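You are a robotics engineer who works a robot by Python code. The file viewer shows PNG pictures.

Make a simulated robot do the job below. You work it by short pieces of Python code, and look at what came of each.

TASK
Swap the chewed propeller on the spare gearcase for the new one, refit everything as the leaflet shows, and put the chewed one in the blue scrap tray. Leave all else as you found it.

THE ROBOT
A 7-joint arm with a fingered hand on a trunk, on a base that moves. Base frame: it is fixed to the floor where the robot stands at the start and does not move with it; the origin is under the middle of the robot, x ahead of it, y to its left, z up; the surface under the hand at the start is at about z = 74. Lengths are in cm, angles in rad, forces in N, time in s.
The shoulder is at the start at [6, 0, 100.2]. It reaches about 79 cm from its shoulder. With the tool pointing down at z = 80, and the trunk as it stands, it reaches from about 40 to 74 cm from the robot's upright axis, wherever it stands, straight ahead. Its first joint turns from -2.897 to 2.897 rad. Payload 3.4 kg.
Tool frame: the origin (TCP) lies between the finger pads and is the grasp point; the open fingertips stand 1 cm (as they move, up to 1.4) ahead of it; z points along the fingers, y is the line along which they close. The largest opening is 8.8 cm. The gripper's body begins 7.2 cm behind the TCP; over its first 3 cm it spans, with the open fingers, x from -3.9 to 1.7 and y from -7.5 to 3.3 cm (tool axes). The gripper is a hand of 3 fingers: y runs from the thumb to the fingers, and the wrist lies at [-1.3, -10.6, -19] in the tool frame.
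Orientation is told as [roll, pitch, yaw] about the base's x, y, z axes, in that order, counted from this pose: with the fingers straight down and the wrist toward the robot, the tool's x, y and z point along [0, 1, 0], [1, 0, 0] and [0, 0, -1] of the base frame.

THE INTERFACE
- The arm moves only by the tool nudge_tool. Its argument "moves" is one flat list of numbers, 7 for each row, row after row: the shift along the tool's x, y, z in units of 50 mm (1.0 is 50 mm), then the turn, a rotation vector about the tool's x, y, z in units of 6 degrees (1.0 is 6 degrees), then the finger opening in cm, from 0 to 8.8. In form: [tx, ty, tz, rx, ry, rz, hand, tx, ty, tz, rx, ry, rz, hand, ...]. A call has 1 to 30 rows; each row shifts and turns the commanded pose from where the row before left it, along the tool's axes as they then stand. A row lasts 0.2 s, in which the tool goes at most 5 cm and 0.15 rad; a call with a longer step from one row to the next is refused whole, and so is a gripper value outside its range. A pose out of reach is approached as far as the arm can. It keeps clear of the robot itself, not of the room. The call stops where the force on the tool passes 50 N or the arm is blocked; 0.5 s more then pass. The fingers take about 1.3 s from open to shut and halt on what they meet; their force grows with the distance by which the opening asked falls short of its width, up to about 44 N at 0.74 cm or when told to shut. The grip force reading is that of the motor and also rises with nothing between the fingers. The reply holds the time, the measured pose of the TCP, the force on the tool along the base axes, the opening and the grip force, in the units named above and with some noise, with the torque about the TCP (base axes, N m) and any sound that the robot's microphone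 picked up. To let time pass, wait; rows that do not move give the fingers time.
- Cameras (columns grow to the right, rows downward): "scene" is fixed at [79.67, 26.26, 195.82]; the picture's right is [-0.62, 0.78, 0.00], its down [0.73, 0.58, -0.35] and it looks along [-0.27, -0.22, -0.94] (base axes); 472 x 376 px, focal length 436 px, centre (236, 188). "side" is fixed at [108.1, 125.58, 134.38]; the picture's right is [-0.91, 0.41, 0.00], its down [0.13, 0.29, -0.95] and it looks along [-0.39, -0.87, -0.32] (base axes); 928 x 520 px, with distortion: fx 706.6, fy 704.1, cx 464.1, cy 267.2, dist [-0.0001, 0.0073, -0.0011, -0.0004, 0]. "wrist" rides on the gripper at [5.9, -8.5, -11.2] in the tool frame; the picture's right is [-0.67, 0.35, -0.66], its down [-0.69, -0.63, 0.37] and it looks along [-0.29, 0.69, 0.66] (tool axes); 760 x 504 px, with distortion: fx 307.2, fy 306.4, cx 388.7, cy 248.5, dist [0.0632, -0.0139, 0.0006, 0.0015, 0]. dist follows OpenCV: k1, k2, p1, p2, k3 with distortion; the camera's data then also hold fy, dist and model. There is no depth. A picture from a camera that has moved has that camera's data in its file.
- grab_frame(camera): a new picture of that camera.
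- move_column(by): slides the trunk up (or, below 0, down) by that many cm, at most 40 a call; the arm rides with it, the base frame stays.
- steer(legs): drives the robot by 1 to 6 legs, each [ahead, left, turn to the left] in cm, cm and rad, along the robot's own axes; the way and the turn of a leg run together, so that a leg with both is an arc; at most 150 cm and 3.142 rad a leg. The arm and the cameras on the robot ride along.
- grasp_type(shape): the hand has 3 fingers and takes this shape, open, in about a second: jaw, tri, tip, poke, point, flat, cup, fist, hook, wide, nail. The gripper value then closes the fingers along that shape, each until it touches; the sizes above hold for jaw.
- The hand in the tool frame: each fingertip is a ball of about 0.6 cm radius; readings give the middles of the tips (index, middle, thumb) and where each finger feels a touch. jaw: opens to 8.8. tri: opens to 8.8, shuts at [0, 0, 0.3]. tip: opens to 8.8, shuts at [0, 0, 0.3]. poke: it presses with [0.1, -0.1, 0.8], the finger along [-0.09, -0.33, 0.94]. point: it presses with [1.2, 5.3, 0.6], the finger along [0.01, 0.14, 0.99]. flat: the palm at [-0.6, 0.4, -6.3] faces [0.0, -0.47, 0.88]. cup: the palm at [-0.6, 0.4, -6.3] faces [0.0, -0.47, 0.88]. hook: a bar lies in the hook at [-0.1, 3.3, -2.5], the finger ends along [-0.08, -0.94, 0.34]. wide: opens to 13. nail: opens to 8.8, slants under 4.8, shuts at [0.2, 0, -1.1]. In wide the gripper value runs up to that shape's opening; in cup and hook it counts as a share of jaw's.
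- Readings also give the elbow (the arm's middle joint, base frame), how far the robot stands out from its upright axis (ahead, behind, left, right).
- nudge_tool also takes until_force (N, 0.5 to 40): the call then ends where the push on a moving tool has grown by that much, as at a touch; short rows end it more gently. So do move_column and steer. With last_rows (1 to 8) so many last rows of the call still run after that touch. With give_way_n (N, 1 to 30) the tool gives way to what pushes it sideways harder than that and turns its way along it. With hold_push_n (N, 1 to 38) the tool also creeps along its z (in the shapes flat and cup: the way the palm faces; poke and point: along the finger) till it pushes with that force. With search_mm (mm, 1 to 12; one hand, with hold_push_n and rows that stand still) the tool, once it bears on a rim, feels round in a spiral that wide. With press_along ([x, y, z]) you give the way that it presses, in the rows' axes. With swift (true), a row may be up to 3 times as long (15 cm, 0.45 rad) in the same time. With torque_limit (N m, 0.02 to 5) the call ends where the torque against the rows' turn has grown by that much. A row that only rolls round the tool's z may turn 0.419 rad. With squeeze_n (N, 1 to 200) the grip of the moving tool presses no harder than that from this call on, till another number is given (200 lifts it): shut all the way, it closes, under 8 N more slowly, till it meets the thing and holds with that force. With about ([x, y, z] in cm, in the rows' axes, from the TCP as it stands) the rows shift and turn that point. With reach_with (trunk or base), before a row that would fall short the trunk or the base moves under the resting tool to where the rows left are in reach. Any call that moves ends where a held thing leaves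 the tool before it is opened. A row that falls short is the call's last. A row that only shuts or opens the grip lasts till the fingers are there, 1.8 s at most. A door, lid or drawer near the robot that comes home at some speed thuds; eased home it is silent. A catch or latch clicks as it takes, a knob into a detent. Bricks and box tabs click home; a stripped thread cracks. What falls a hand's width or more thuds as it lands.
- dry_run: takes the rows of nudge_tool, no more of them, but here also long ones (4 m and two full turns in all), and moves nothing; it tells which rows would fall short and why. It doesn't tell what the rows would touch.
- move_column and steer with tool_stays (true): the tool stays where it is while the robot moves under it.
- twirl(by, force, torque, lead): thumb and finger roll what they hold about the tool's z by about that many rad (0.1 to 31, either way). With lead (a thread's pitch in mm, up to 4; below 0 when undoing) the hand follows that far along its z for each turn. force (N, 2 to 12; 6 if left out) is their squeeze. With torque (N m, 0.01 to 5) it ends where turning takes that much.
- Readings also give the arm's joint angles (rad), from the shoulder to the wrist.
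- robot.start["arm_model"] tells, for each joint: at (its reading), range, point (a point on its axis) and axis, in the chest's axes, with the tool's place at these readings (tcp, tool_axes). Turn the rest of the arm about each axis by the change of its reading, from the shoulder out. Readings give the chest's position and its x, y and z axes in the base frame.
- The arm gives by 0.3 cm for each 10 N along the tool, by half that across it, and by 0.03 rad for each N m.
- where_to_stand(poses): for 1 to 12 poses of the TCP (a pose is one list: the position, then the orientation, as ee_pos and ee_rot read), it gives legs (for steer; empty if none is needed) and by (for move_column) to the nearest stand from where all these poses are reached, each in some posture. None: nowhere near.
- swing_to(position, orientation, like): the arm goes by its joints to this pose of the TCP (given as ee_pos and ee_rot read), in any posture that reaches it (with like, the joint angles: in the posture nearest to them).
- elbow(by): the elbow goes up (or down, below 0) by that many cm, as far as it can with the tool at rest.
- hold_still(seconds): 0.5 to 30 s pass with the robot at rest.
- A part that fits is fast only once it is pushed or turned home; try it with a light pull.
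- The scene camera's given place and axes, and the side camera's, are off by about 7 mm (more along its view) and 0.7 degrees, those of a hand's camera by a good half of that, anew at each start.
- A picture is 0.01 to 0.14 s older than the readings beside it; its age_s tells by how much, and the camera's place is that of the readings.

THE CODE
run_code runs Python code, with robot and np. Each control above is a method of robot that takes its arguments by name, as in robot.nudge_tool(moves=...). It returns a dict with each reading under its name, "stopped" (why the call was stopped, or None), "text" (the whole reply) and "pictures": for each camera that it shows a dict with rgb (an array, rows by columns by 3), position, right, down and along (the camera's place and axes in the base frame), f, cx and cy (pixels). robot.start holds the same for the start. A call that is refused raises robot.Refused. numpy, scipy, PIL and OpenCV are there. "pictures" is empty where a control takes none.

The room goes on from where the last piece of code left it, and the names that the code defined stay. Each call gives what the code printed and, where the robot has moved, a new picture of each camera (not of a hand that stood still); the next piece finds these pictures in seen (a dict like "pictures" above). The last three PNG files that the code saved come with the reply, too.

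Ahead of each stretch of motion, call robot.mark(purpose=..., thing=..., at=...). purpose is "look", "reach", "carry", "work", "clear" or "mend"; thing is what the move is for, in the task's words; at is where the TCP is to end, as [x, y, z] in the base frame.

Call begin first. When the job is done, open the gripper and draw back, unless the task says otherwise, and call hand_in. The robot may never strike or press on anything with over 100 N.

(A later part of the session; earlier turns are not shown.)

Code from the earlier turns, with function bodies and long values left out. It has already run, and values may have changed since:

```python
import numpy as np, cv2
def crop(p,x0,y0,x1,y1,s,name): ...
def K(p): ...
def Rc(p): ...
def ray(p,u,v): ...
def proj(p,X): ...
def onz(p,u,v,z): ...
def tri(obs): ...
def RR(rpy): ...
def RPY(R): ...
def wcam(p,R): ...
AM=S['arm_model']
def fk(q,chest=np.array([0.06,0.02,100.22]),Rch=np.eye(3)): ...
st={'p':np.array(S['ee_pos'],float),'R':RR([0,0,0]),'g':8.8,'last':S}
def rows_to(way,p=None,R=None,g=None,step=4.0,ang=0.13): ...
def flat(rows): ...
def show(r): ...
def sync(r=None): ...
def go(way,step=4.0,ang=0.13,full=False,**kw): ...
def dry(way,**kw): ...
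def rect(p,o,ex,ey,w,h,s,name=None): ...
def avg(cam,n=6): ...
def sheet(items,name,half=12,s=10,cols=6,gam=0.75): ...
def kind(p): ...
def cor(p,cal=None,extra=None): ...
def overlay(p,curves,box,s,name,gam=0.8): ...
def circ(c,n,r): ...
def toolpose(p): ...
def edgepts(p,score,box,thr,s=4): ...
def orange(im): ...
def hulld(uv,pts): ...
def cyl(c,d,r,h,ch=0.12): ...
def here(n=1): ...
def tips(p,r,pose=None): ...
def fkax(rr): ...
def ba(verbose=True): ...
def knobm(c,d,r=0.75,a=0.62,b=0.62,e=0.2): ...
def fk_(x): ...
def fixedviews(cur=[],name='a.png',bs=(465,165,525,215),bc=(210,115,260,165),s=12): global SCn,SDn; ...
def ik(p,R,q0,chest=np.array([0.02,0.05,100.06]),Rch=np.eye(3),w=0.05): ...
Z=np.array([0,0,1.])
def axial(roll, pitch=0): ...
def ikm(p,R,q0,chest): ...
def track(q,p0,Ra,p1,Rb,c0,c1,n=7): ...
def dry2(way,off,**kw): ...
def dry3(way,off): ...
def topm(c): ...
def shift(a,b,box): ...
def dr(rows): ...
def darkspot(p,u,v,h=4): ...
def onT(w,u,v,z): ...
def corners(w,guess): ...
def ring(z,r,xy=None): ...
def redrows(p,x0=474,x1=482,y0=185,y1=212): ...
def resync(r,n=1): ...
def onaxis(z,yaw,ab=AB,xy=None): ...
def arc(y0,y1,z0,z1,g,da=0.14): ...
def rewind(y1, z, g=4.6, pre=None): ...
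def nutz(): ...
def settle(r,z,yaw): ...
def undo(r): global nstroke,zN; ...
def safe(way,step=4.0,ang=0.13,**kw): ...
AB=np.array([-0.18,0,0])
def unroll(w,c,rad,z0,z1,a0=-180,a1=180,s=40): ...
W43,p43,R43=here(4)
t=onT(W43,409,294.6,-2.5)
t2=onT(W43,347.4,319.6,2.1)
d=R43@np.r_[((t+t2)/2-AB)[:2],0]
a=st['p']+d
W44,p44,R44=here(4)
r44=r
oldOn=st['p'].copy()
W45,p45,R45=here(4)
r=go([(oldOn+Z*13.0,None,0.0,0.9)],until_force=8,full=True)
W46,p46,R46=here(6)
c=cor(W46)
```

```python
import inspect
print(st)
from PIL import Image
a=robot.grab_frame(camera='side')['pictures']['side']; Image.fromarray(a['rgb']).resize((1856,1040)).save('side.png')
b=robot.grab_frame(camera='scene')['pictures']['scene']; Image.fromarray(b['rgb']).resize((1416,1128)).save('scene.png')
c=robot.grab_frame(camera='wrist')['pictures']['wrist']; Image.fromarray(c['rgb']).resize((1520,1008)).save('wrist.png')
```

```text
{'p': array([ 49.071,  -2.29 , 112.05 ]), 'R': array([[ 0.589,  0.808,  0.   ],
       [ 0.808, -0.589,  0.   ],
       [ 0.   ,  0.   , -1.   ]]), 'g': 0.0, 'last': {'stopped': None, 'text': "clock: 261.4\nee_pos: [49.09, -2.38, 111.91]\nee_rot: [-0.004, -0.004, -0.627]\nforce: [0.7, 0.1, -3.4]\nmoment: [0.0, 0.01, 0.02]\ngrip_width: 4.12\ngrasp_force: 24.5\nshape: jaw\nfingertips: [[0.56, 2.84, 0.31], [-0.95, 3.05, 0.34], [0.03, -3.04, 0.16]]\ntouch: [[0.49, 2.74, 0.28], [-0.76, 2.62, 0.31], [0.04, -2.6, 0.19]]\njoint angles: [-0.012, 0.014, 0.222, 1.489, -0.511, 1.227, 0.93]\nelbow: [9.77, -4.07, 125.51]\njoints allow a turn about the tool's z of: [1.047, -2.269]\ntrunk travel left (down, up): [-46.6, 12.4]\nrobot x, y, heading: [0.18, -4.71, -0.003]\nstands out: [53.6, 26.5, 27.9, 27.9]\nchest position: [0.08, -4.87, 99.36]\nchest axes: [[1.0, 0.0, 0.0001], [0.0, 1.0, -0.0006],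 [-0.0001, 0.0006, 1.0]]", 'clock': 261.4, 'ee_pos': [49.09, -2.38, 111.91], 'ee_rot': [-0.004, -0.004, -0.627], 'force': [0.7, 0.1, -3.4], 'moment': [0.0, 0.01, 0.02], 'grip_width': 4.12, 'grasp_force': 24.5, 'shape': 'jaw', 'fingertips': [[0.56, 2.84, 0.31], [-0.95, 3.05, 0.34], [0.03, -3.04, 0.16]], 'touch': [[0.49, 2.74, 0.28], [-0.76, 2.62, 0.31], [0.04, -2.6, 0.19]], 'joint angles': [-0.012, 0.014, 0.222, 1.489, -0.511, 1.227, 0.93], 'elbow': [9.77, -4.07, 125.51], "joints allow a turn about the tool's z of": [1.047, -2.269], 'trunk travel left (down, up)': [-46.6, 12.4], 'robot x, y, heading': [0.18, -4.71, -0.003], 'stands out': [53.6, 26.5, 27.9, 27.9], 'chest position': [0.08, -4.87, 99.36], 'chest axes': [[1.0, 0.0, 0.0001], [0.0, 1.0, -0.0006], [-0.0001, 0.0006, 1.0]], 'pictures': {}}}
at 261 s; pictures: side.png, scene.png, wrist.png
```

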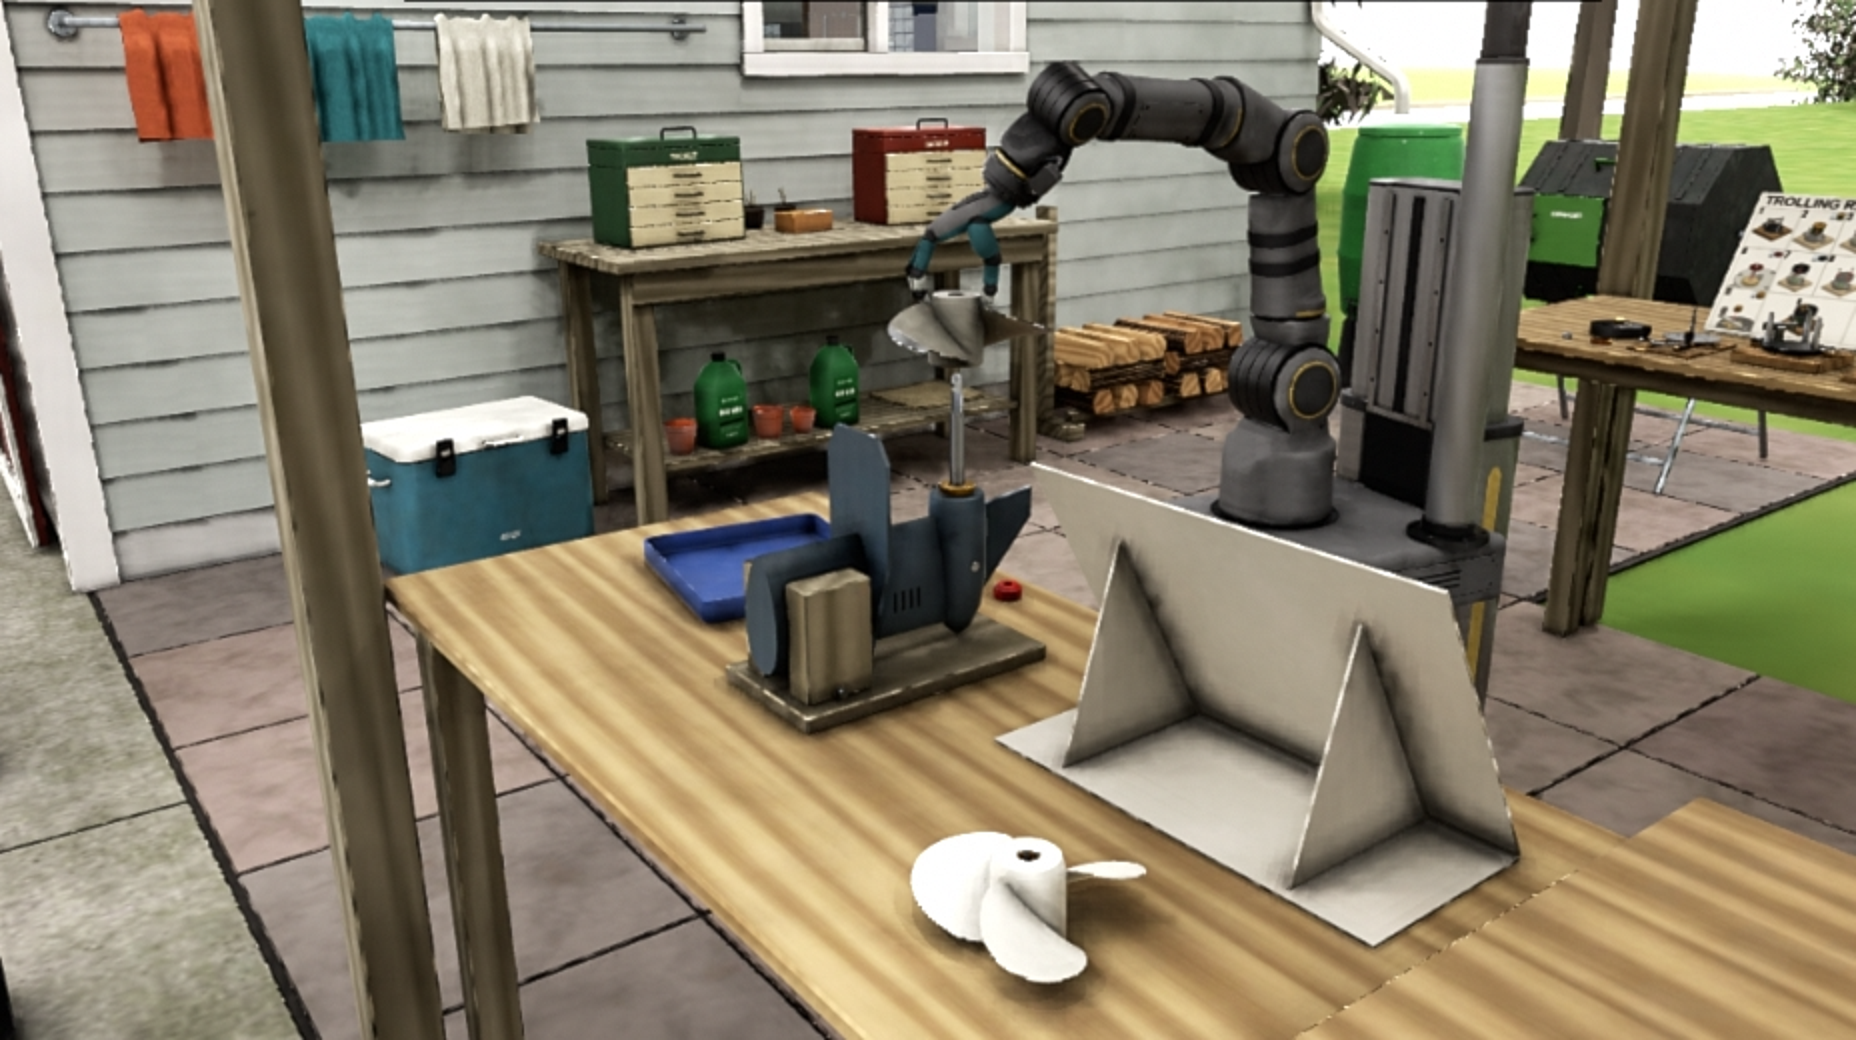

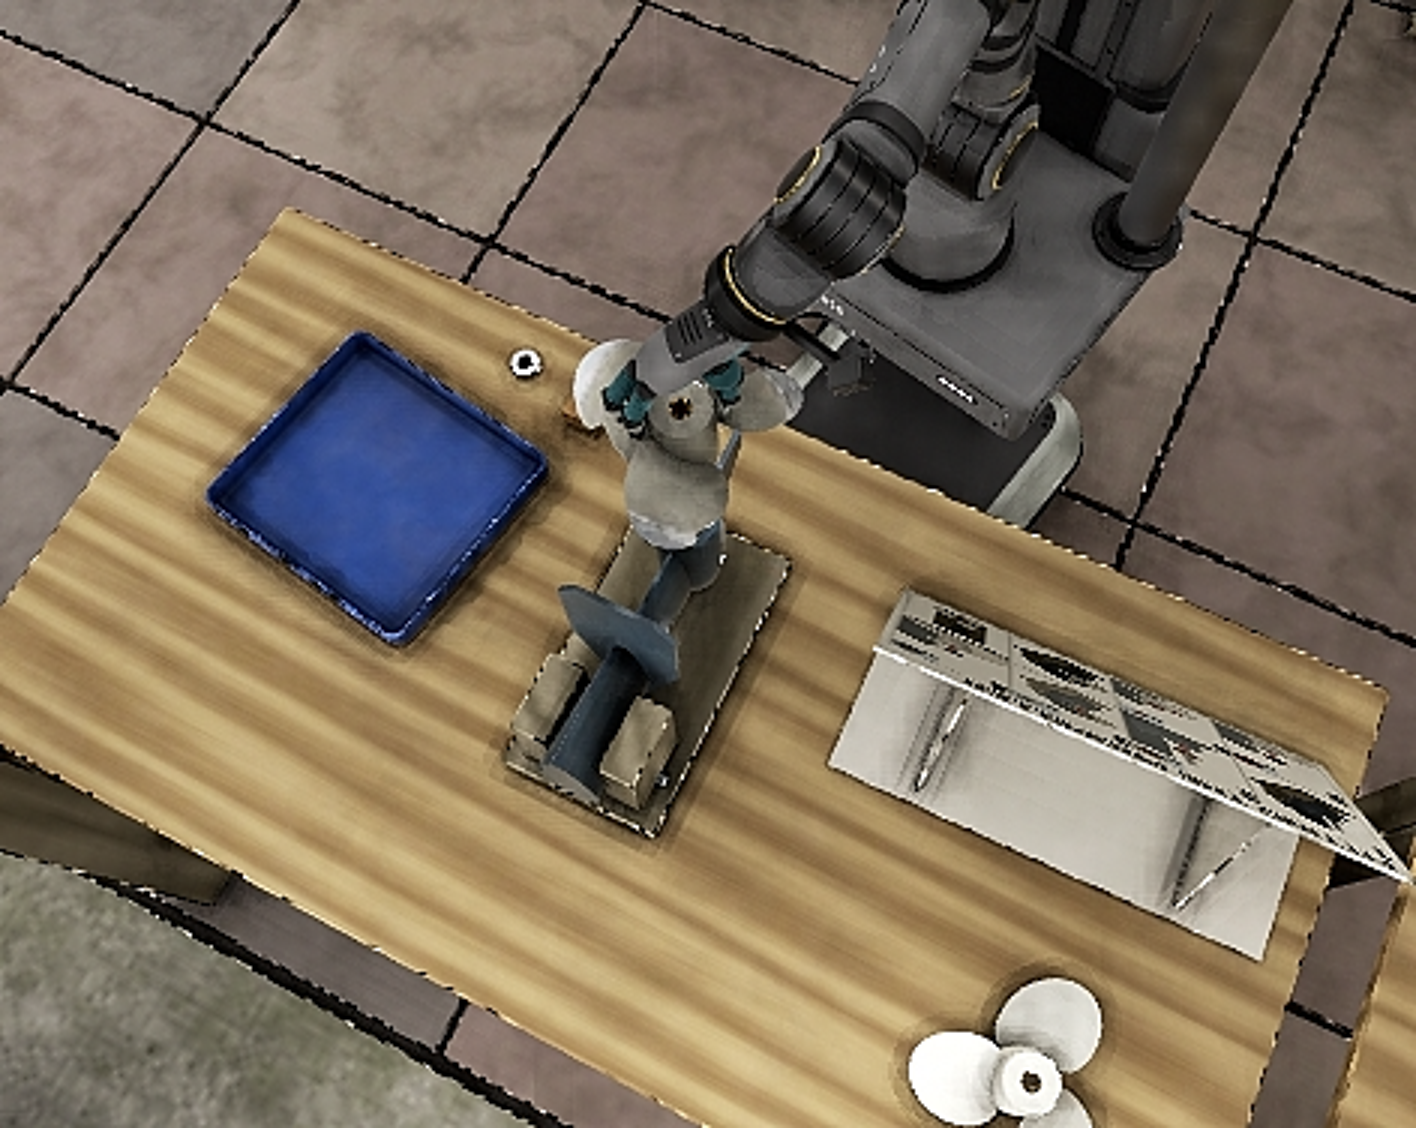

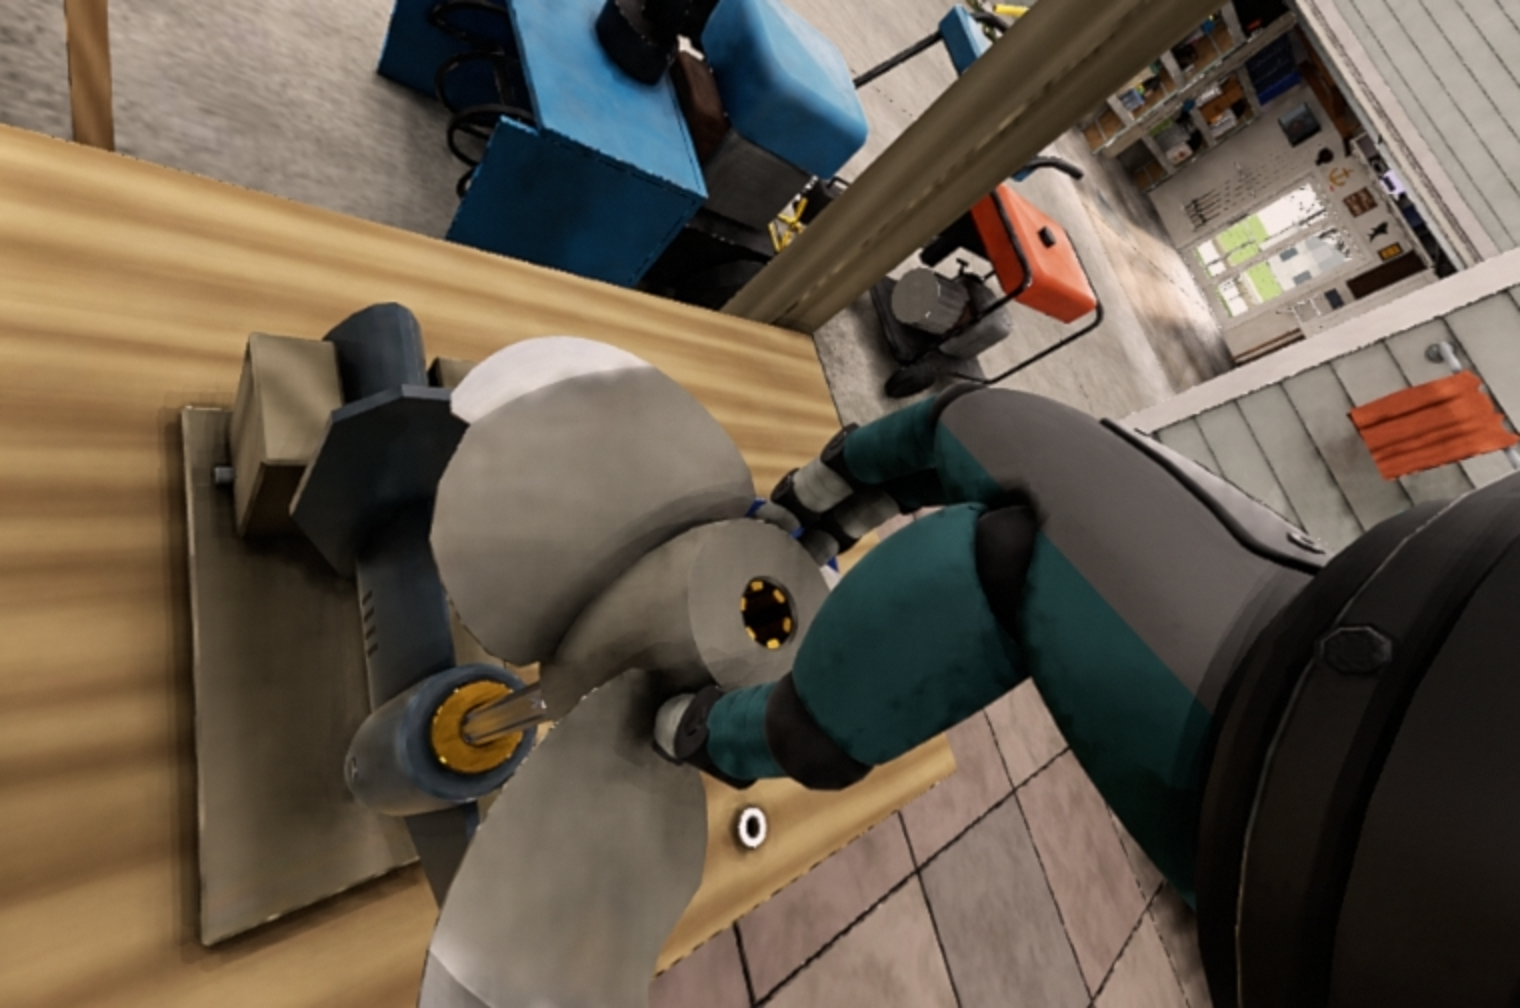

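```python
Wref,pref,Rref=here(6); SDref=avg('side',8); SCref=avg('scene',8)
robot.mark(purpose='carry',thing='chewed propeller',at=[60.8,-33.1,80.3])
way=[([52,-14,112],[0,0,-0.63],0),([57,-25,106],None,0),([60.2,-31.8,95],None,0),([60.8,-33.1,86],None,0),([60.8,-33.1,81.6],None,0,2.5)]
r=safe(way)
print(r['text'] if r else None)
```

```text
{'stopped': None, 'clock': 265.3, 'ee_pos': [60.85, -33.03, 81.23], 'ee_rot': [-0.004, -0.002, -0.627], 'force': [0.0, 0.3, -4.4], 'moment': [0.0, -0.02, 0.02], 'grip_width': 4.09, 'grasp_force': 25.3, 'joint angles': [0.435, 0.885, -0.051, 1.218, -0.171, 0.403, 0.307]}
clock: 265.3
ee_pos: [60.85, -33.03, 81.23]
ee_rot: [-0.004, -0.002, -0.627]
force: [0.0, 0.3, -4.4]
moment: [0.0, -0.02, 0.02]
grip_width: 4.09
grasp_force: 25.3
shape: jaw
fingertips: [[0.56, 2.84, 0.31], [-0.95, 3.05, 0.34], [0.03, -3.04, 0.16]]
touch: [[0.5, 2.77, 0.34], [-0.82, 2.66, 0.3], [-0.04, -2.64, 0.15]]
joint angles: [0.435, 0.885, -0.051, 1.218, -0.171, 0.403, 0.307]
elbow: [26.34, -14.39, 113.01]
joints allow a turn about the tool's z of: [1.047, -1.047]
trunk travel left (down, up): [-46.6, 12.4]
robot x, y, heading: [0.18, -4.71, -0.003]
stands out: [65.4, 26.5, 27.9, 32.8]
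chest position: [0.13, -4.97, 99.3]
chest axes: [[1.0, 0.0, -0.0004], [0.0, 1.0, 0.0001], [0.0004, -0.0001, 1.0]]
at 265 s; pictures: scene, wrist, side
```

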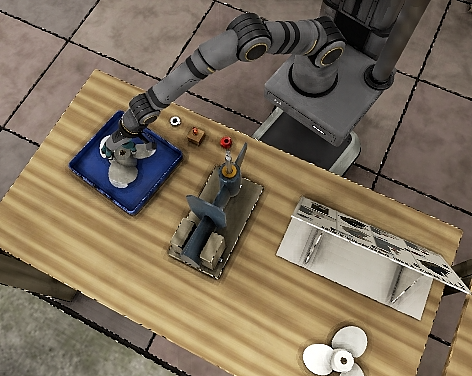

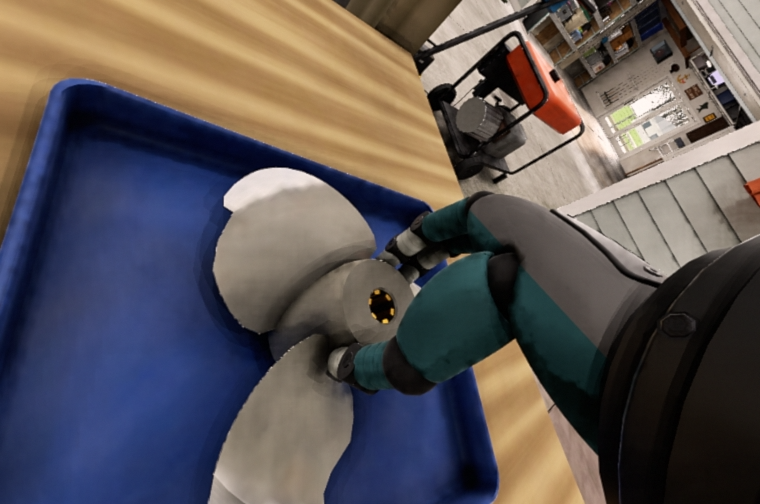

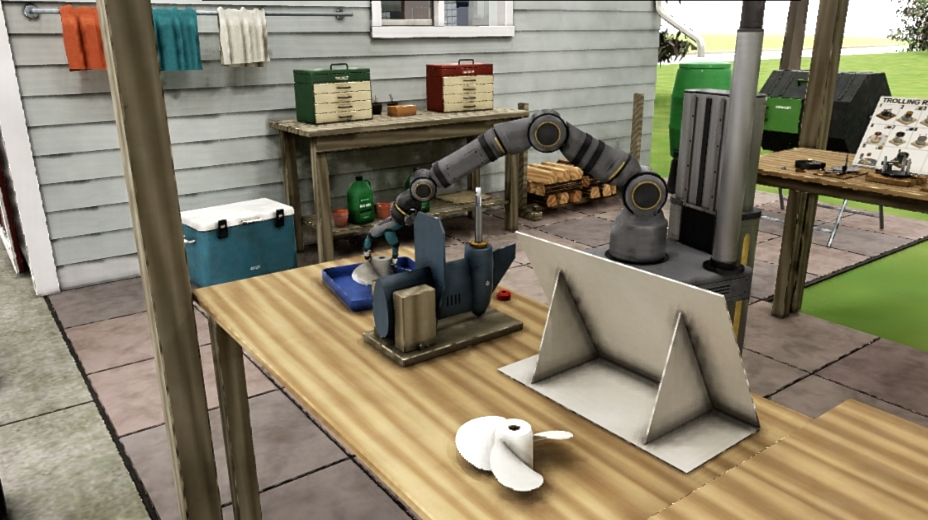

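```python
r=go([([60.8,-33.1,80.0],None,0,0.4)],until_force=3,full=True)
```

```text
clock: 266.7
ee_pos: [60.84, -33.15, 80.6]
ee_rot: [-0.004, -0.002, -0.627]
force: [0.0, 0.6, -3.4]
moment: [0.0, 0.0, -0.03]
grip_width: 4.08
grasp_force: 25.0
shape: jaw
fingertips: [[0.56, 2.84, 0.31], [-0.95, 3.05, 0.34], [-0.12, -2.99, 0.17]]
touch: [[0.48, 2.66, 0.24], [-0.88, 2.71, 0.24], [-0.12, -2.59, 0.21]]
joint angles: [0.433, 0.899, -0.054, 1.216, -0.171, 0.391, 0.309]
elbow: [26.36, -14.48, 112.76]
joints allow a turn about the tool's z of: [1.047, -1.047]
trunk travel left (down, up): [-46.6, 12.4]
robot x, y, heading: [0.18, -4.71, -0.003]
stands out: [65.4, 26.5, 27.9, 32.8]
chest position: [0.12, -4.97, 99.3]
chest axes: [[1.0, 0.0, -0.0003], [0.0, 1.0, 0.0], [0.0003, 0.0, 1.0]]
stopped in row 4: the force on the tool changed by as much as was asked; the commanded pose now lies on the row's line, as far along as the tool got
at 267 s; pictures: scene, wrist, side
```

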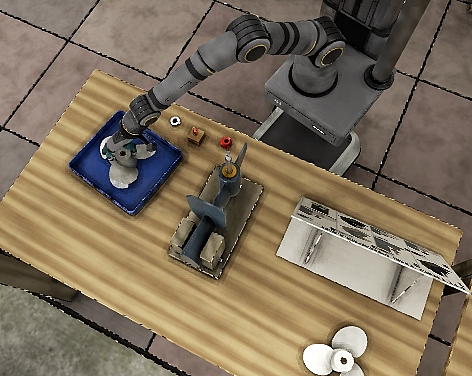

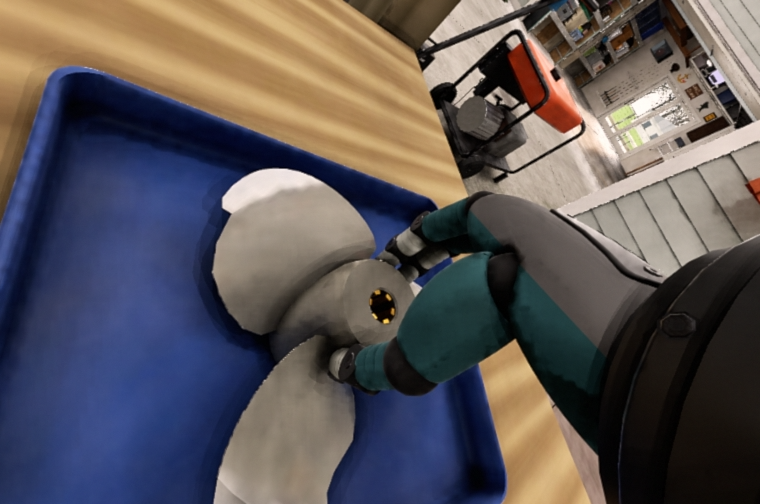

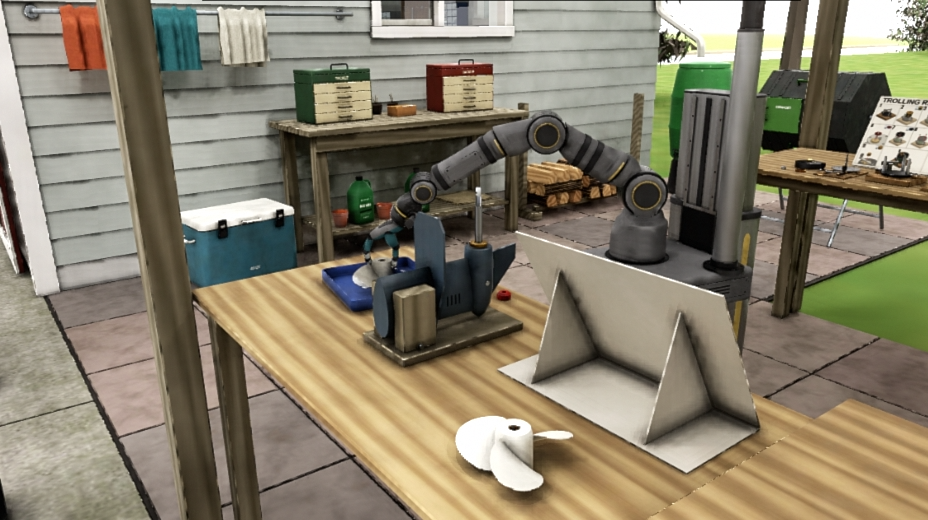

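```python
NP=np.array([66.66,47.98,80.85])
E0=np.array([50.9,17.7,100.3]);E1=np.array([40.4,58.1,100.3])
def segd(a,b,c,d):
    t=np.linspace(0,1,41)[:,None];A=a+(b-a)*t;C=c+(d-c)*np.linspace(0,1,81)[:,None]
    return np.linalg.norm(A[:,None]-C[None],axis=2).min()
q=np.array(r['joint angles'])
print(fk(q,np.array(r['chest position']))[2])
for bx,by in [(0,-4.9),(8,10),(10,15),(12,15),(12,20),(10,25),(8,30),(14,10)]:
  for cz in [99.3,111.5]:
    ch=np.array([bx,by,cz]);az=np.arctan2(NP[1]-by,NP[0]-bx-6)
    qq,e=ikm(np.array([66.66,47.98,80.0]),RR([0,0,0.16]),np.array([-az,0.9,0,1.2,0,0.4,0.3]),ch)
    for k in range(3): qq,e=ikm(np.array([66.66,47.98,80.0]),RR([0,0,0.16]),qq,ch)
    P=fk(qq,ch)[2]
    print(bx,by,cz,round(e,2),qq.round(2),'elbow',P[3].round(0),'wrist',P[5].round(0),'clr',round(segd(P[3],P[5],E0,E1),1),round(segd(P[1],P[3],E0,E1),1))
SDn=avg('side',8);SCn=avg('scene',8)
a=overlay(cor(SDn),[],(450,175,510,265),10,None,0.7)
cur=[np.array([NP+[0,0,-3],NP+[9.5*np.cos(t),9.5*np.sin(t),-3]]) for t in np.radians([0,90])]
b=overlay(cor(SCn),cur,(295,306,385,376),12,'b.png',1.6)
a.save('a.png')
overlay(cor(SDn),[],(445,400,585,500),9,'c.png',2.0)
```

```text
[[  6.17   -5.     83.98 ]
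 [  6.18   -5.     99.33 ]
 [ 11.731  -7.572 104.187]
 [ 26.548 -14.615 112.846]
 [ 35.681 -19.326 110.626]
 [ 51.615 -27.864  99.698]
 [ 55.036 -30.358  94.126]]
0 -4.9 99.3 11.44 [-0.8   1.48 -0.24  0.24 -0.23  0.73  0.81] elbow [25. 13. 98.] wrist [47. 35. 97.] clr 3.0 26.4
0 -4.9 111.5 12.78 [-0.8   1.65 -0.23  0.24 -0.32  0.58  0.94] elbow [ 24.  13. 106.] wrist [46. 34. 99.] clr 0.9 27.4
8 10 99.3 0.0 [-0.82  1.14 -0.3   0.84 -0.14  0.64  0.7 ] elbow [ 32.  28. 107.] wrist [56. 45. 99.] clr 2.2 17.4
8 10 111.5 0.0 [-0.81  1.47 -0.33  0.64 -0.13  0.53  0.8 ] elbow [ 33.  28. 111.] wrist [56. 45. 99.] clr 3.8 18.1
10 15 99.3 0.0 [-0.87  0.92 -0.36  1.26 -0.11  0.43  0.65] elbow [ 32.  31. 112.] wrist [56. 45. 99.] clr 4.2 19.4
10 15 111.5 0.0 [-0.89  1.24 -0.42  1.14  0.01  0.26  0.68] elbow [ 33.  34. 117.] wrist [56. 45. 99.] clr 6.0 21.0
12 15 99.3 0.0 [-0.94  0.87 -0.41  1.37 -0.1   0.39  0.68] elbow [ 32.  32. 114.] wrist [56. 45. 99.] clr 4.7 19.8
12 15 111.5 0.0 [-0.96  1.2  -0.46  1.26  0.06  0.21  0.68] elbow [ 34.  35. 118.] wrist [56. 45. 99.] clr 6.5 21.6
12 20 99.3 0.0 [-0.87  0.77 -0.4   1.54 -0.08  0.29  0.57] elbow [ 32.  35. 116.] wrist [56. 45. 99.] clr 5.5 20.8
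12 20 111.5 0.0 [-0.88  1.1  -0.42  1.44  0.11  0.08  0.53] elbow [ 35.  38. 120.] wrist [56. 45. 99.] clr 7.4 22.7
10 25 99.3 0.0 [-0.69  0.73 -0.3   1.59 -0.09  0.24  0.44] elbow [ 32.  37. 117.] wrist [56. 45. 99.] clr 5.8 21.1
10 25 111.5 0.0 [-0.7   1.06 -0.32  1.49  0.07  0.02  0.4 ] elbow [ 35.  40. 121.] wrist [56. 45. 99.] clr 7.9 23.2
8 30 99.3 0.0 [-0.47  0.71 -0.17  1.59 -0.1   0.21  0.31] elbow [ 32.  38. 117.] wrist [56. 45. 99.] clr 5.9 21.3
8 30 111.5 0.0 [-0.49  1.04 -0.2   1.49 -0.01 -0.01  0.29] elbow [ 36.  41. 122.] wrist [56. 45. 99.] clr 8.1 23.4
14 10 99.3 0.0 [-1.03  0.95 -0.43  1.24 -0.11  0.49  0.79] elbow [ 33.  29. 112.] wrist [56. 45. 99.] clr 4.2 18.6
14 10 111.5 0.0 [-1.05  1.27 -0.5   1.12  0.01  0.32  0.84] elbow [ 34.  32. 116.] wrist [56. 45. 99.] clr 5.9 20.5
at 267 s; pictures: b.png, a.png, c.png
```

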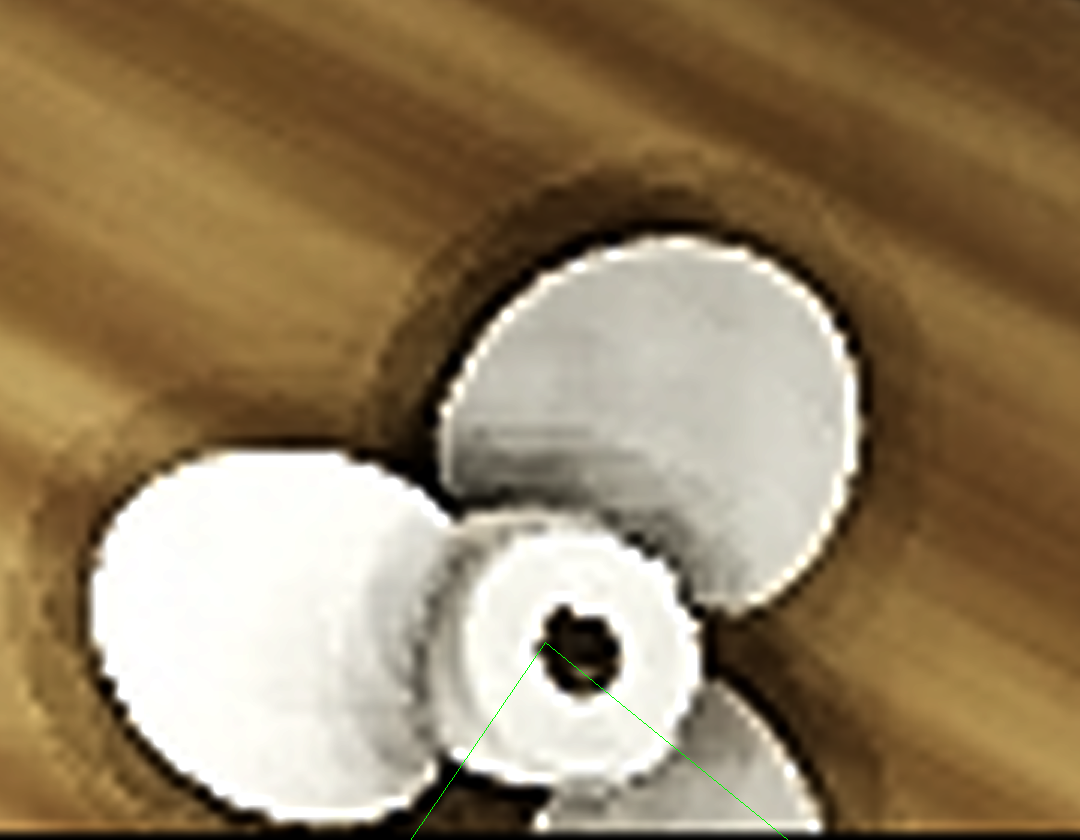

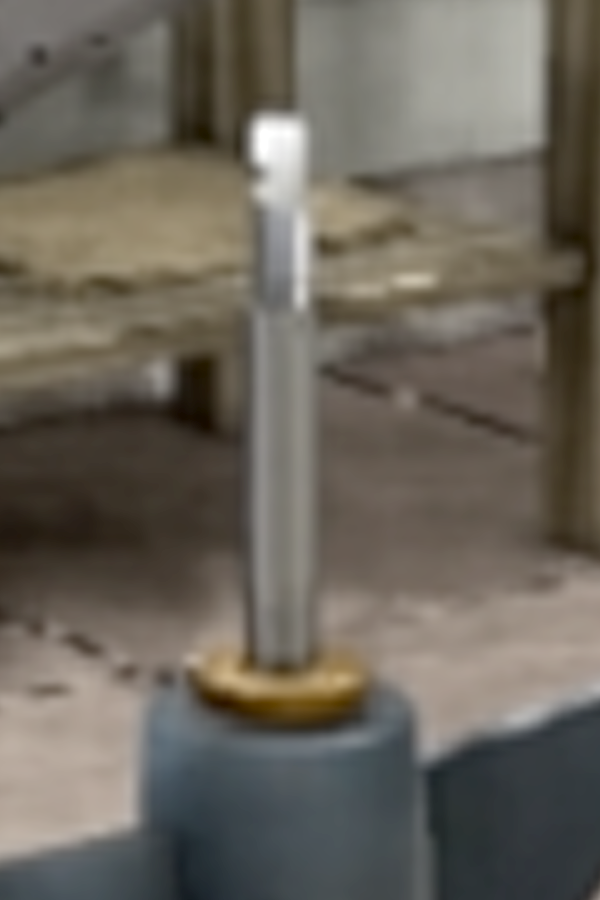

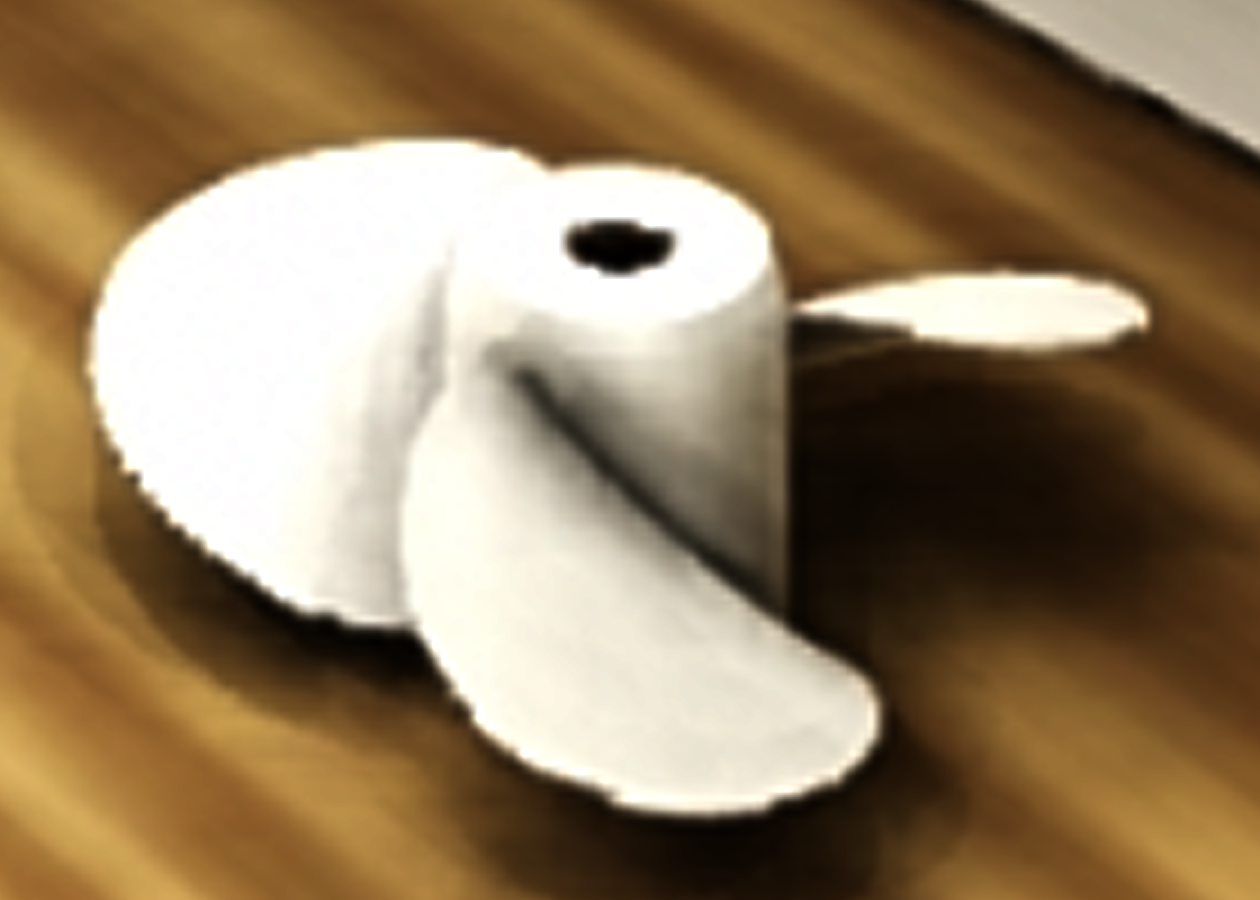

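```python
print(AM['axis'],AM['point'])
def clr(qq,ch):
    P=fk(qq,ch)[2];d=(P[4]-P[5]);d/=np.linalg.norm(d);F=P[5]+d*np.dot(P[3]-P[5],d)
    return round(segd(F,P[5],E0,E1),1),round(segd(P[3],P[5],E0,E1),1),P
for yaw in [0.16,1.40,-0.7]:
 for bx,by in [(10,15),(14,15),(18,10),(12,20),(16,20),(12,28)]:
  for cz in [99.3,111.5]:
    ch=np.array([bx,by,cz]);az=np.arctan2(NP[1]-by,NP[0]-bx-6)
    qq=np.array([-az,0.9,0,1.2,0,0.4,0.3])
    for k in range(4): qq,e=ikm(np.array([66.66,47.98,80.0]),RR([0,0,yaw]),qq,ch)
    a,b,P=clr(qq,ch)
    print(yaw,bx,by,cz,round(e,2),qq.round(2),'elbow',P[3].round(0),'wrist',P[5].round(0),'clr',a,b)
```

```text
[[-0.0006, 0.0003, -1.0], [0.4663, 0.8846, 0.0], [-0.1495, 0.0788, 0.9856], [0.604, 0.7965, 0.0279], [0.7876, -0.6019, 0.1321], [0.5172, 0.7622, 0.3894], [0.6014, 0.0001, -0.799]] [[6.05, -0.03, -15.32], [6.06, -0.03, 0.03], [4.89, 0.58, 7.73], [4.85, -0.03, 26.27], [12.26, -5.82, 30.97], [28.9, -18.53, 33.76], [33.11, -18.53, 28.17]]
0.16 10 15 99.3 0.0 [-0.87  0.92 -0.36  1.26 -0.11  0.43  0.65] elbow [ 32.  31. 112.] wrist [56. 45. 99.] clr 5.4 4.2
0.16 10 15 111.5 0.0 [-0.89  1.24 -0.42  1.14  0.01  0.26  0.68] elbow [ 33.  34. 117.] wrist [56. 45. 99.] clr 7.0 6.0
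0.16 14 15 99.3 0.0 [-1.01  0.83 -0.46  1.46 -0.09  0.36  0.7 ] elbow [ 33.  32. 115.] wrist [56. 45. 99.] clr 6.2 5.1
0.16 14 15 111.5 0.0 [-1.03  1.17 -0.5   1.36  0.1   0.17  0.68] elbow [ 34.  36. 119.] wrist [56. 45. 99.] clr 7.7 6.9
0.16 18 10 99.3 0.0 [-1.19  0.87 -0.52  1.43 -0.1   0.43  0.85] elbow [ 34.  30. 114.] wrist [56. 45. 99.] clr 6.0 5.0
0.16 18 10 111.5 0.0 [-1.21  1.21 -0.57  1.32  0.1   0.25  0.85] elbow [ 35.  33. 118.] wrist [56. 45. 99.] clr 7.3 6.6
0.16 12 20 99.3 0.0 [-0.87  0.77 -0.4   1.54 -0.08  0.29  0.57] elbow [ 32.  35. 116.] wrist [56. 45. 99.] clr 6.6 5.5
0.16 12 20 111.5 0.0 [-0.88  1.1  -0.42  1.44  0.11  0.08  0.53] elbow [ 35.  38. 120.] wrist [56. 45. 99.] clr 8.3 7.4
0.16 16 20 99.3 0.0 [-1.04  0.69 -0.51  1.72 -0.05  0.22  0.62] elbow [ 33.  35. 117.] wrist [56. 45. 99.] clr 7.2 6.2
0.16 16 20 111.5 0.0 [-1.01  1.04 -0.47  1.63  0.2   0.01  0.51] elbow [ 36.  39. 122.] wrist [56. 45. 99.] clr 8.9 8.1
0.16 12 28 99.3 0.0 [-0.67  0.63 -0.3   1.75 -0.08  0.16  0.39] elbow [ 33.  38. 118.] wrist [56. 45. 99.] clr 7.6 6.6
0.16 12 28 111.5 0.0 [-0.65  0.97 -0.28  1.66  0.08 -0.08  0.32] elbow [ 37.  41. 123.] wrist [56. 45. 99.] clr 9.6 8.7
1.4 10 15 99.3 0.0 [-0.18  1.17  0.56  0.86  0.07  0.83 -1.11] elbow [ 40.  21. 107.] wrist [66. 37. 99.] clr 5.8 3.8
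1.4 10 15 111.5 0.0 [-0.23  1.49  0.54  0.67  0.08  0.74 -1.24] elbow [ 41.  23. 111.] wrist [66. 37. 99.] clr 8.3 6.5
1.4 14 15 99.3 0.0 [-0.07  1.04  0.67  1.19 -0.02  0.67 -1.04] elbow [ 44.  19. 110.] wrist [66. 37. 99.] clr 8.5 6.5
1.4 14 15 111.5 0.0 [-0.08  1.36  0.69  1.07 -0.13  0.53 -1.12] elbow [ 46.  19. 114.] wrist [66. 37. 99.] clr 11.2 9.5
1.4 18 10 99.3 0.0 [-0.17  1.    0.66  1.27 -0.06  0.57 -0.9 ] elbow [ 47.  16. 111.] wrist [66. 37. 99.] clr 9.8 7.7
1.4 18 10 111.5 0.0 [-0.18  1.32  0.68  1.15 -0.21  0.42 -0.95] elbow [ 49.  17. 115.] wrist [66. 37. 99.] clr 12.7 10.8
1.4 12 20 99.3 0.0 [ 0.06  1.05  0.7   1.2  -0.01  0.72 -1.14] elbow [ 42.  21. 110.] wrist [66. 37. 99.] clr 8.0 6.2
1.4 12 20 111.5 0.0 [ 0.03  1.36  0.71  1.08 -0.12  0.58 -1.23] elbow [ 44.  21. 114.] wrist [66. 37. 99.] clr 10.7 9.1
1.4 16 20 99.3 0.0 [ 0.16  0.96  0.8   1.45 -0.09  0.59 -1.06] elbow [ 45.  19. 112.] wrist [66. 37. 99.] clr 9.9 8.0
1.4 16 20 111.5 0.0 [ 0.14  1.29  0.78  1.35 -0.28  0.44 -1.1 ] elbow [ 48.  19. 116.] wrist [66. 37. 99.] clr 12.6 11.0
1.4 12 28 99.3 0.0 [ 0.31  1.01  0.79  1.35 -0.04  0.74 -1.26] elbow [ 41.  23. 111.] wrist [66. 37. 99.] clr 8.4 6.7
1.4 12 28 111.5 0.0 [ 0.28  1.33  0.77  1.24 -0.18  0.6  -1.33] elbow [ 44.  23. 115.] wrist [66. 37. 99.] clr 11.0 9.6
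-0.7 10 15 99.3 0.0 [-0.87  1.32 -0.44  0.51 -0.23  1.27  1.53] elbow [ 34.  34. 103.] wrist [58. 54. 99.] clr 2.4 0.8
-0.7 10 15 111.5 0.69 [-0.8   1.66 -0.39  0.25 -0.27  1.2   1.64] elbow [ 35.  32. 106.] wrist [57. 53. 99.] clr 4.1 2.6
-0.7 14 15 99.3 0.0 [-1.06  1.13 -0.54  0.93 -0.18  1.1   1.59] elbow [ 34.  36. 108.] wrist [58. 54. 99.] clr 4.9 3.5
-0.7 14 15 111.5 0.0 [-1.01  1.44 -0.52  0.76 -0.16  1.    1.71] elbow [ 35.  36. 112.] wrist [58. 54. 99.] clr 7.1 5.9
-0.7 18 10 99.3 0.0 [-1.13  1.19 -0.52  0.8  -0.18  1.23  1.67] elbow [ 36.  32. 106.] wrist [58. 54. 99.] clr 4.4 2.9
-0.7 18 10 111.5 0.0 [-1.06  1.51 -0.46  0.58 -0.19  1.16  1.79] elbow [ 38.  32. 110.] wrist [58. 54. 99.] clr 6.6 5.3
-0.7 12 20 99.3 0.0 [-1.03  1.05 -0.59  1.11 -0.17  0.97  1.52] elbow [ 32.  40. 110.] wrist [58. 54. 99.] clr 5.7 4.3
-0.7 12 20 111.5 0.0 [-1.    1.36 -0.59  0.98 -0.1   0.84  1.63] elbow [ 34.  41. 114.] wrist [58. 54. 99.] clr 7.8 6.7
-0.7 16 20 99.3 0.0 [-1.18  0.96 -0.66  1.33 -0.15  0.9   1.57] elbow [ 33.  40. 112.] wrist [58. 54. 99.] clr 6.8 5.5
-0.7 16 20 111.5 0.0 [-1.16  1.28 -0.66  1.22 -0.02  0.75  1.65] elbow [ 34.  43. 116.] wrist [58. 54. 99.] clr 8.6 7.7
-0.7 12 28 99.3 0.0 [-1.05  0.91 -0.69  1.45 -0.14  0.74  1.43] elbow [ 31.  46. 113.] wrist [58. 54. 99.] clr 7.2 6.0
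-0.7 12 28 111.5 0.0 [-1.05  1.25 -0.71  1.35  0.04  0.58  1.47] elbow [ 33.  49. 117.] wrist [58. 54. 99.] clr 9.1 8.1
at 267 s; pictures: none, as the robot has not moved
```

```python
robot.mark(purpose='clear',thing='chewed propeller',at=[56,-20,101])
p0=st['p'].copy()
r=go([(p0,None,6.4)])
r=safe([(p0+[0,0,4],None,6.4),([59,-28,93],[0,0,-0.45],6.4),([56,-20,101],[0,0,-0.25],6.4)])
robot.mark(purpose='reach',thing='new propeller',at=[66.7,48.0,80.0])
r=robot.move_column(by=12);show(r)
r=robot.steer(legs=[[14,24,0]]);print(r['text']);sync(r)
```

```text
{'stopped': None, 'clock': 268.1, 'ee_pos': [60.84, -33.14, 80.56], 'ee_rot': [-0.004, -0.004, -0.627], 'force': [-0.5, 0.0, -0.4], 'moment': [0.01, -0.03, -0.01], 'grip_width': 6.51, 'grasp_force': 0.0, 'joint angles': [0.433, 0.901, -0.054, 1.216, -0.171, 0.391, 0.309]}
{'stopped': None, 'clock': 270.2, 'ee_pos': [55.98, -19.9, 101.12], 'ee_rot': [0.009, 0.002, -0.251], 'force': [0.1, 0.6, -0.5], 'moment': [0.01, 0.03, -0.02], 'grip_width': 6.48, 'grasp_force': 0.0, 'joint angles': [0.517, 0.288, 0.222, 1.499, -0.019, 0.717, -0.059]}
{'stopped': None, 'clock': 272.3, 'ee_pos': [56.05, -19.92, 112.97], 'ee_rot': [0.009, 0.002, -0.251], 'force': [-0.4, -0.3, -0.2], 'moment': [0.0, 0.0, 0.01], 'grip_width': 6.48, 'grasp_force': 0.0, 'joint angles': [0.52, 0.288, 0.225, 1.492, -0.019, 0.726, -0.059]}
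clock: 274.5
ee_pos: [70.16, 3.99, 113.14]
ee_rot: [0.009, 0.002, -0.253]
force: [0.7, -0.2, 0.4]
moment: [-0.02, -0.02, 0.01]
grip_width: 6.48
grasp_force: 0.1
shape: jaw
fingertips: [[0.52, 3.83, 0.34], [-0.9, 3.92, 0.38], [-0.02, -3.91, 0.27]]
joint angles: [0.52, 0.29, 0.225, 1.491, -0.019, 0.726, -0.059]
elbow: [29.58, 14.1, 134.86]
trunk travel left (down, up): [-58.3, 0.7]
robot x, y, heading: [14.25, 18.71, -0.003]
stands out: [61.7, 26.8, 28.0, 28.0]
chest position: [14.29, 18.96, 111.07]
chest axes: [[1.0, -0.0017, 0.0001], [0.0017, 1.0, -0.0005], [-0.0001, 0.0005, 1.0]]
at 275 s; pictures: scene, wrist, side
```

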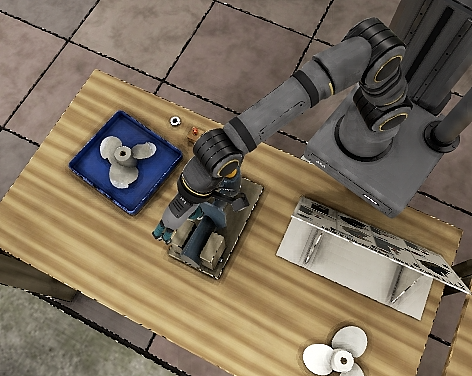

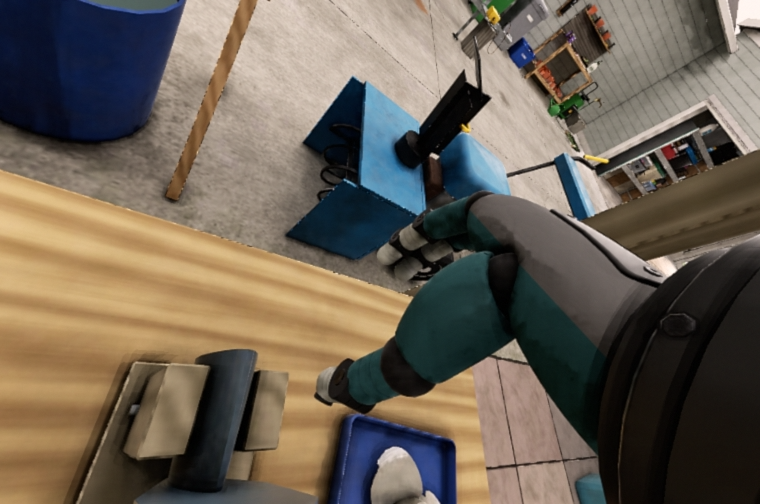

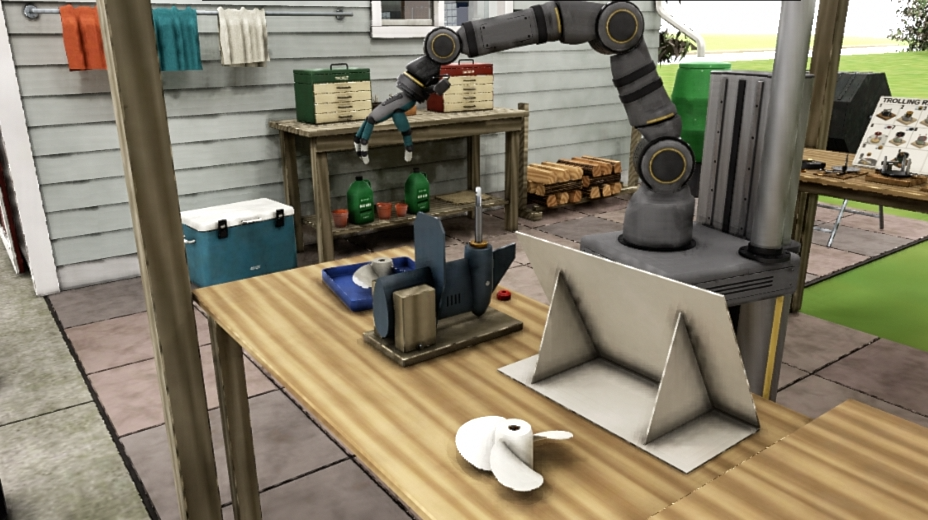

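```python
YN=0.16
tg=onaxis(80.0,YN,(-0.18,0),NP[:2]);print(tg)
r=safe([([70,24,109],[0,0,-0.05],6.4),([68,41,100],[0,0,0.12],6.4),([tg[0],tg[1]-0.5,93],[0,0,YN],6.4),([tg[0],tg[1],88],None,6.4)])
print(r['text'])
ch=np.array(r['chest position']);qq=np.array(r['joint angles']);print(clr(qq,ch)[:2])
q2,e=ikm(tg,RR([0,0,YN]),qq,ch);print(q2,clr(q2,ch)[:2])
Wn1,pn1,Rn1=here(6)
overlay(cor(Wn1),[ring(80.85,2.25,NP[:2]),ring(80.85,0.8,NP[:2])],(130,220,460,504),4,'a.png',1.5)
```

```text
[66.631 48.158 80.   ]
{'stopped': None, 'clock': 278.4, 'ee_pos': [66.66, 47.99, 87.95], 'ee_rot': [0.001, 0.002, 0.16], 'force': [0.2, 0.6, -0.1], 'moment': [-0.03, 0.0, -0.01], 'grip_width': 6.48, 'grasp_force': 0.0, 'joint angles': [-0.644, 0.78, -0.019, 1.599, -0.998, 0.312, 1.367]}
clock: 278.4
ee_pos: [66.66, 47.99, 87.95]
ee_rot: [0.001, 0.002, 0.16]
force: [0.2, 0.6, -0.1]
moment: [-0.03, 0.0, -0.01]
grip_width: 6.48
grasp_force: 0.0
shape: jaw
fingertips: [[0.52, 3.83, 0.34], [-0.9, 3.92, 0.38], [-0.02, -3.91, 0.27]]
joint angles: [-0.644, 0.78, -0.019, 1.599, -0.998, 0.312, 1.367]
elbow: [36.9, 31.32, 126.92]
joints allow a turn about the tool's z of: [1.396, -1.92]
trunk travel left (down, up): [-58.3, 0.7]
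robot x, y, heading: [14.24, 18.7, -0.003]
stands out: [58.6, 26.8, 35.3, 28.0]
chest position: [14.13, 19.05, 110.97]
chest axes: [[1.0, -0.0016, 0.0002], [0.0016, 1.0, -0.0011], [-0.0002, 0.0011, 1.0]]
(np.float64(13.5), np.float64(13.1))
[-0.842  1.025 -0.282  1.518 -1.008  0.127  1.575] (np.float64(8.9), np.float64(8.1))
at 278 s; pictures: scene, wrist, side, a.png
```

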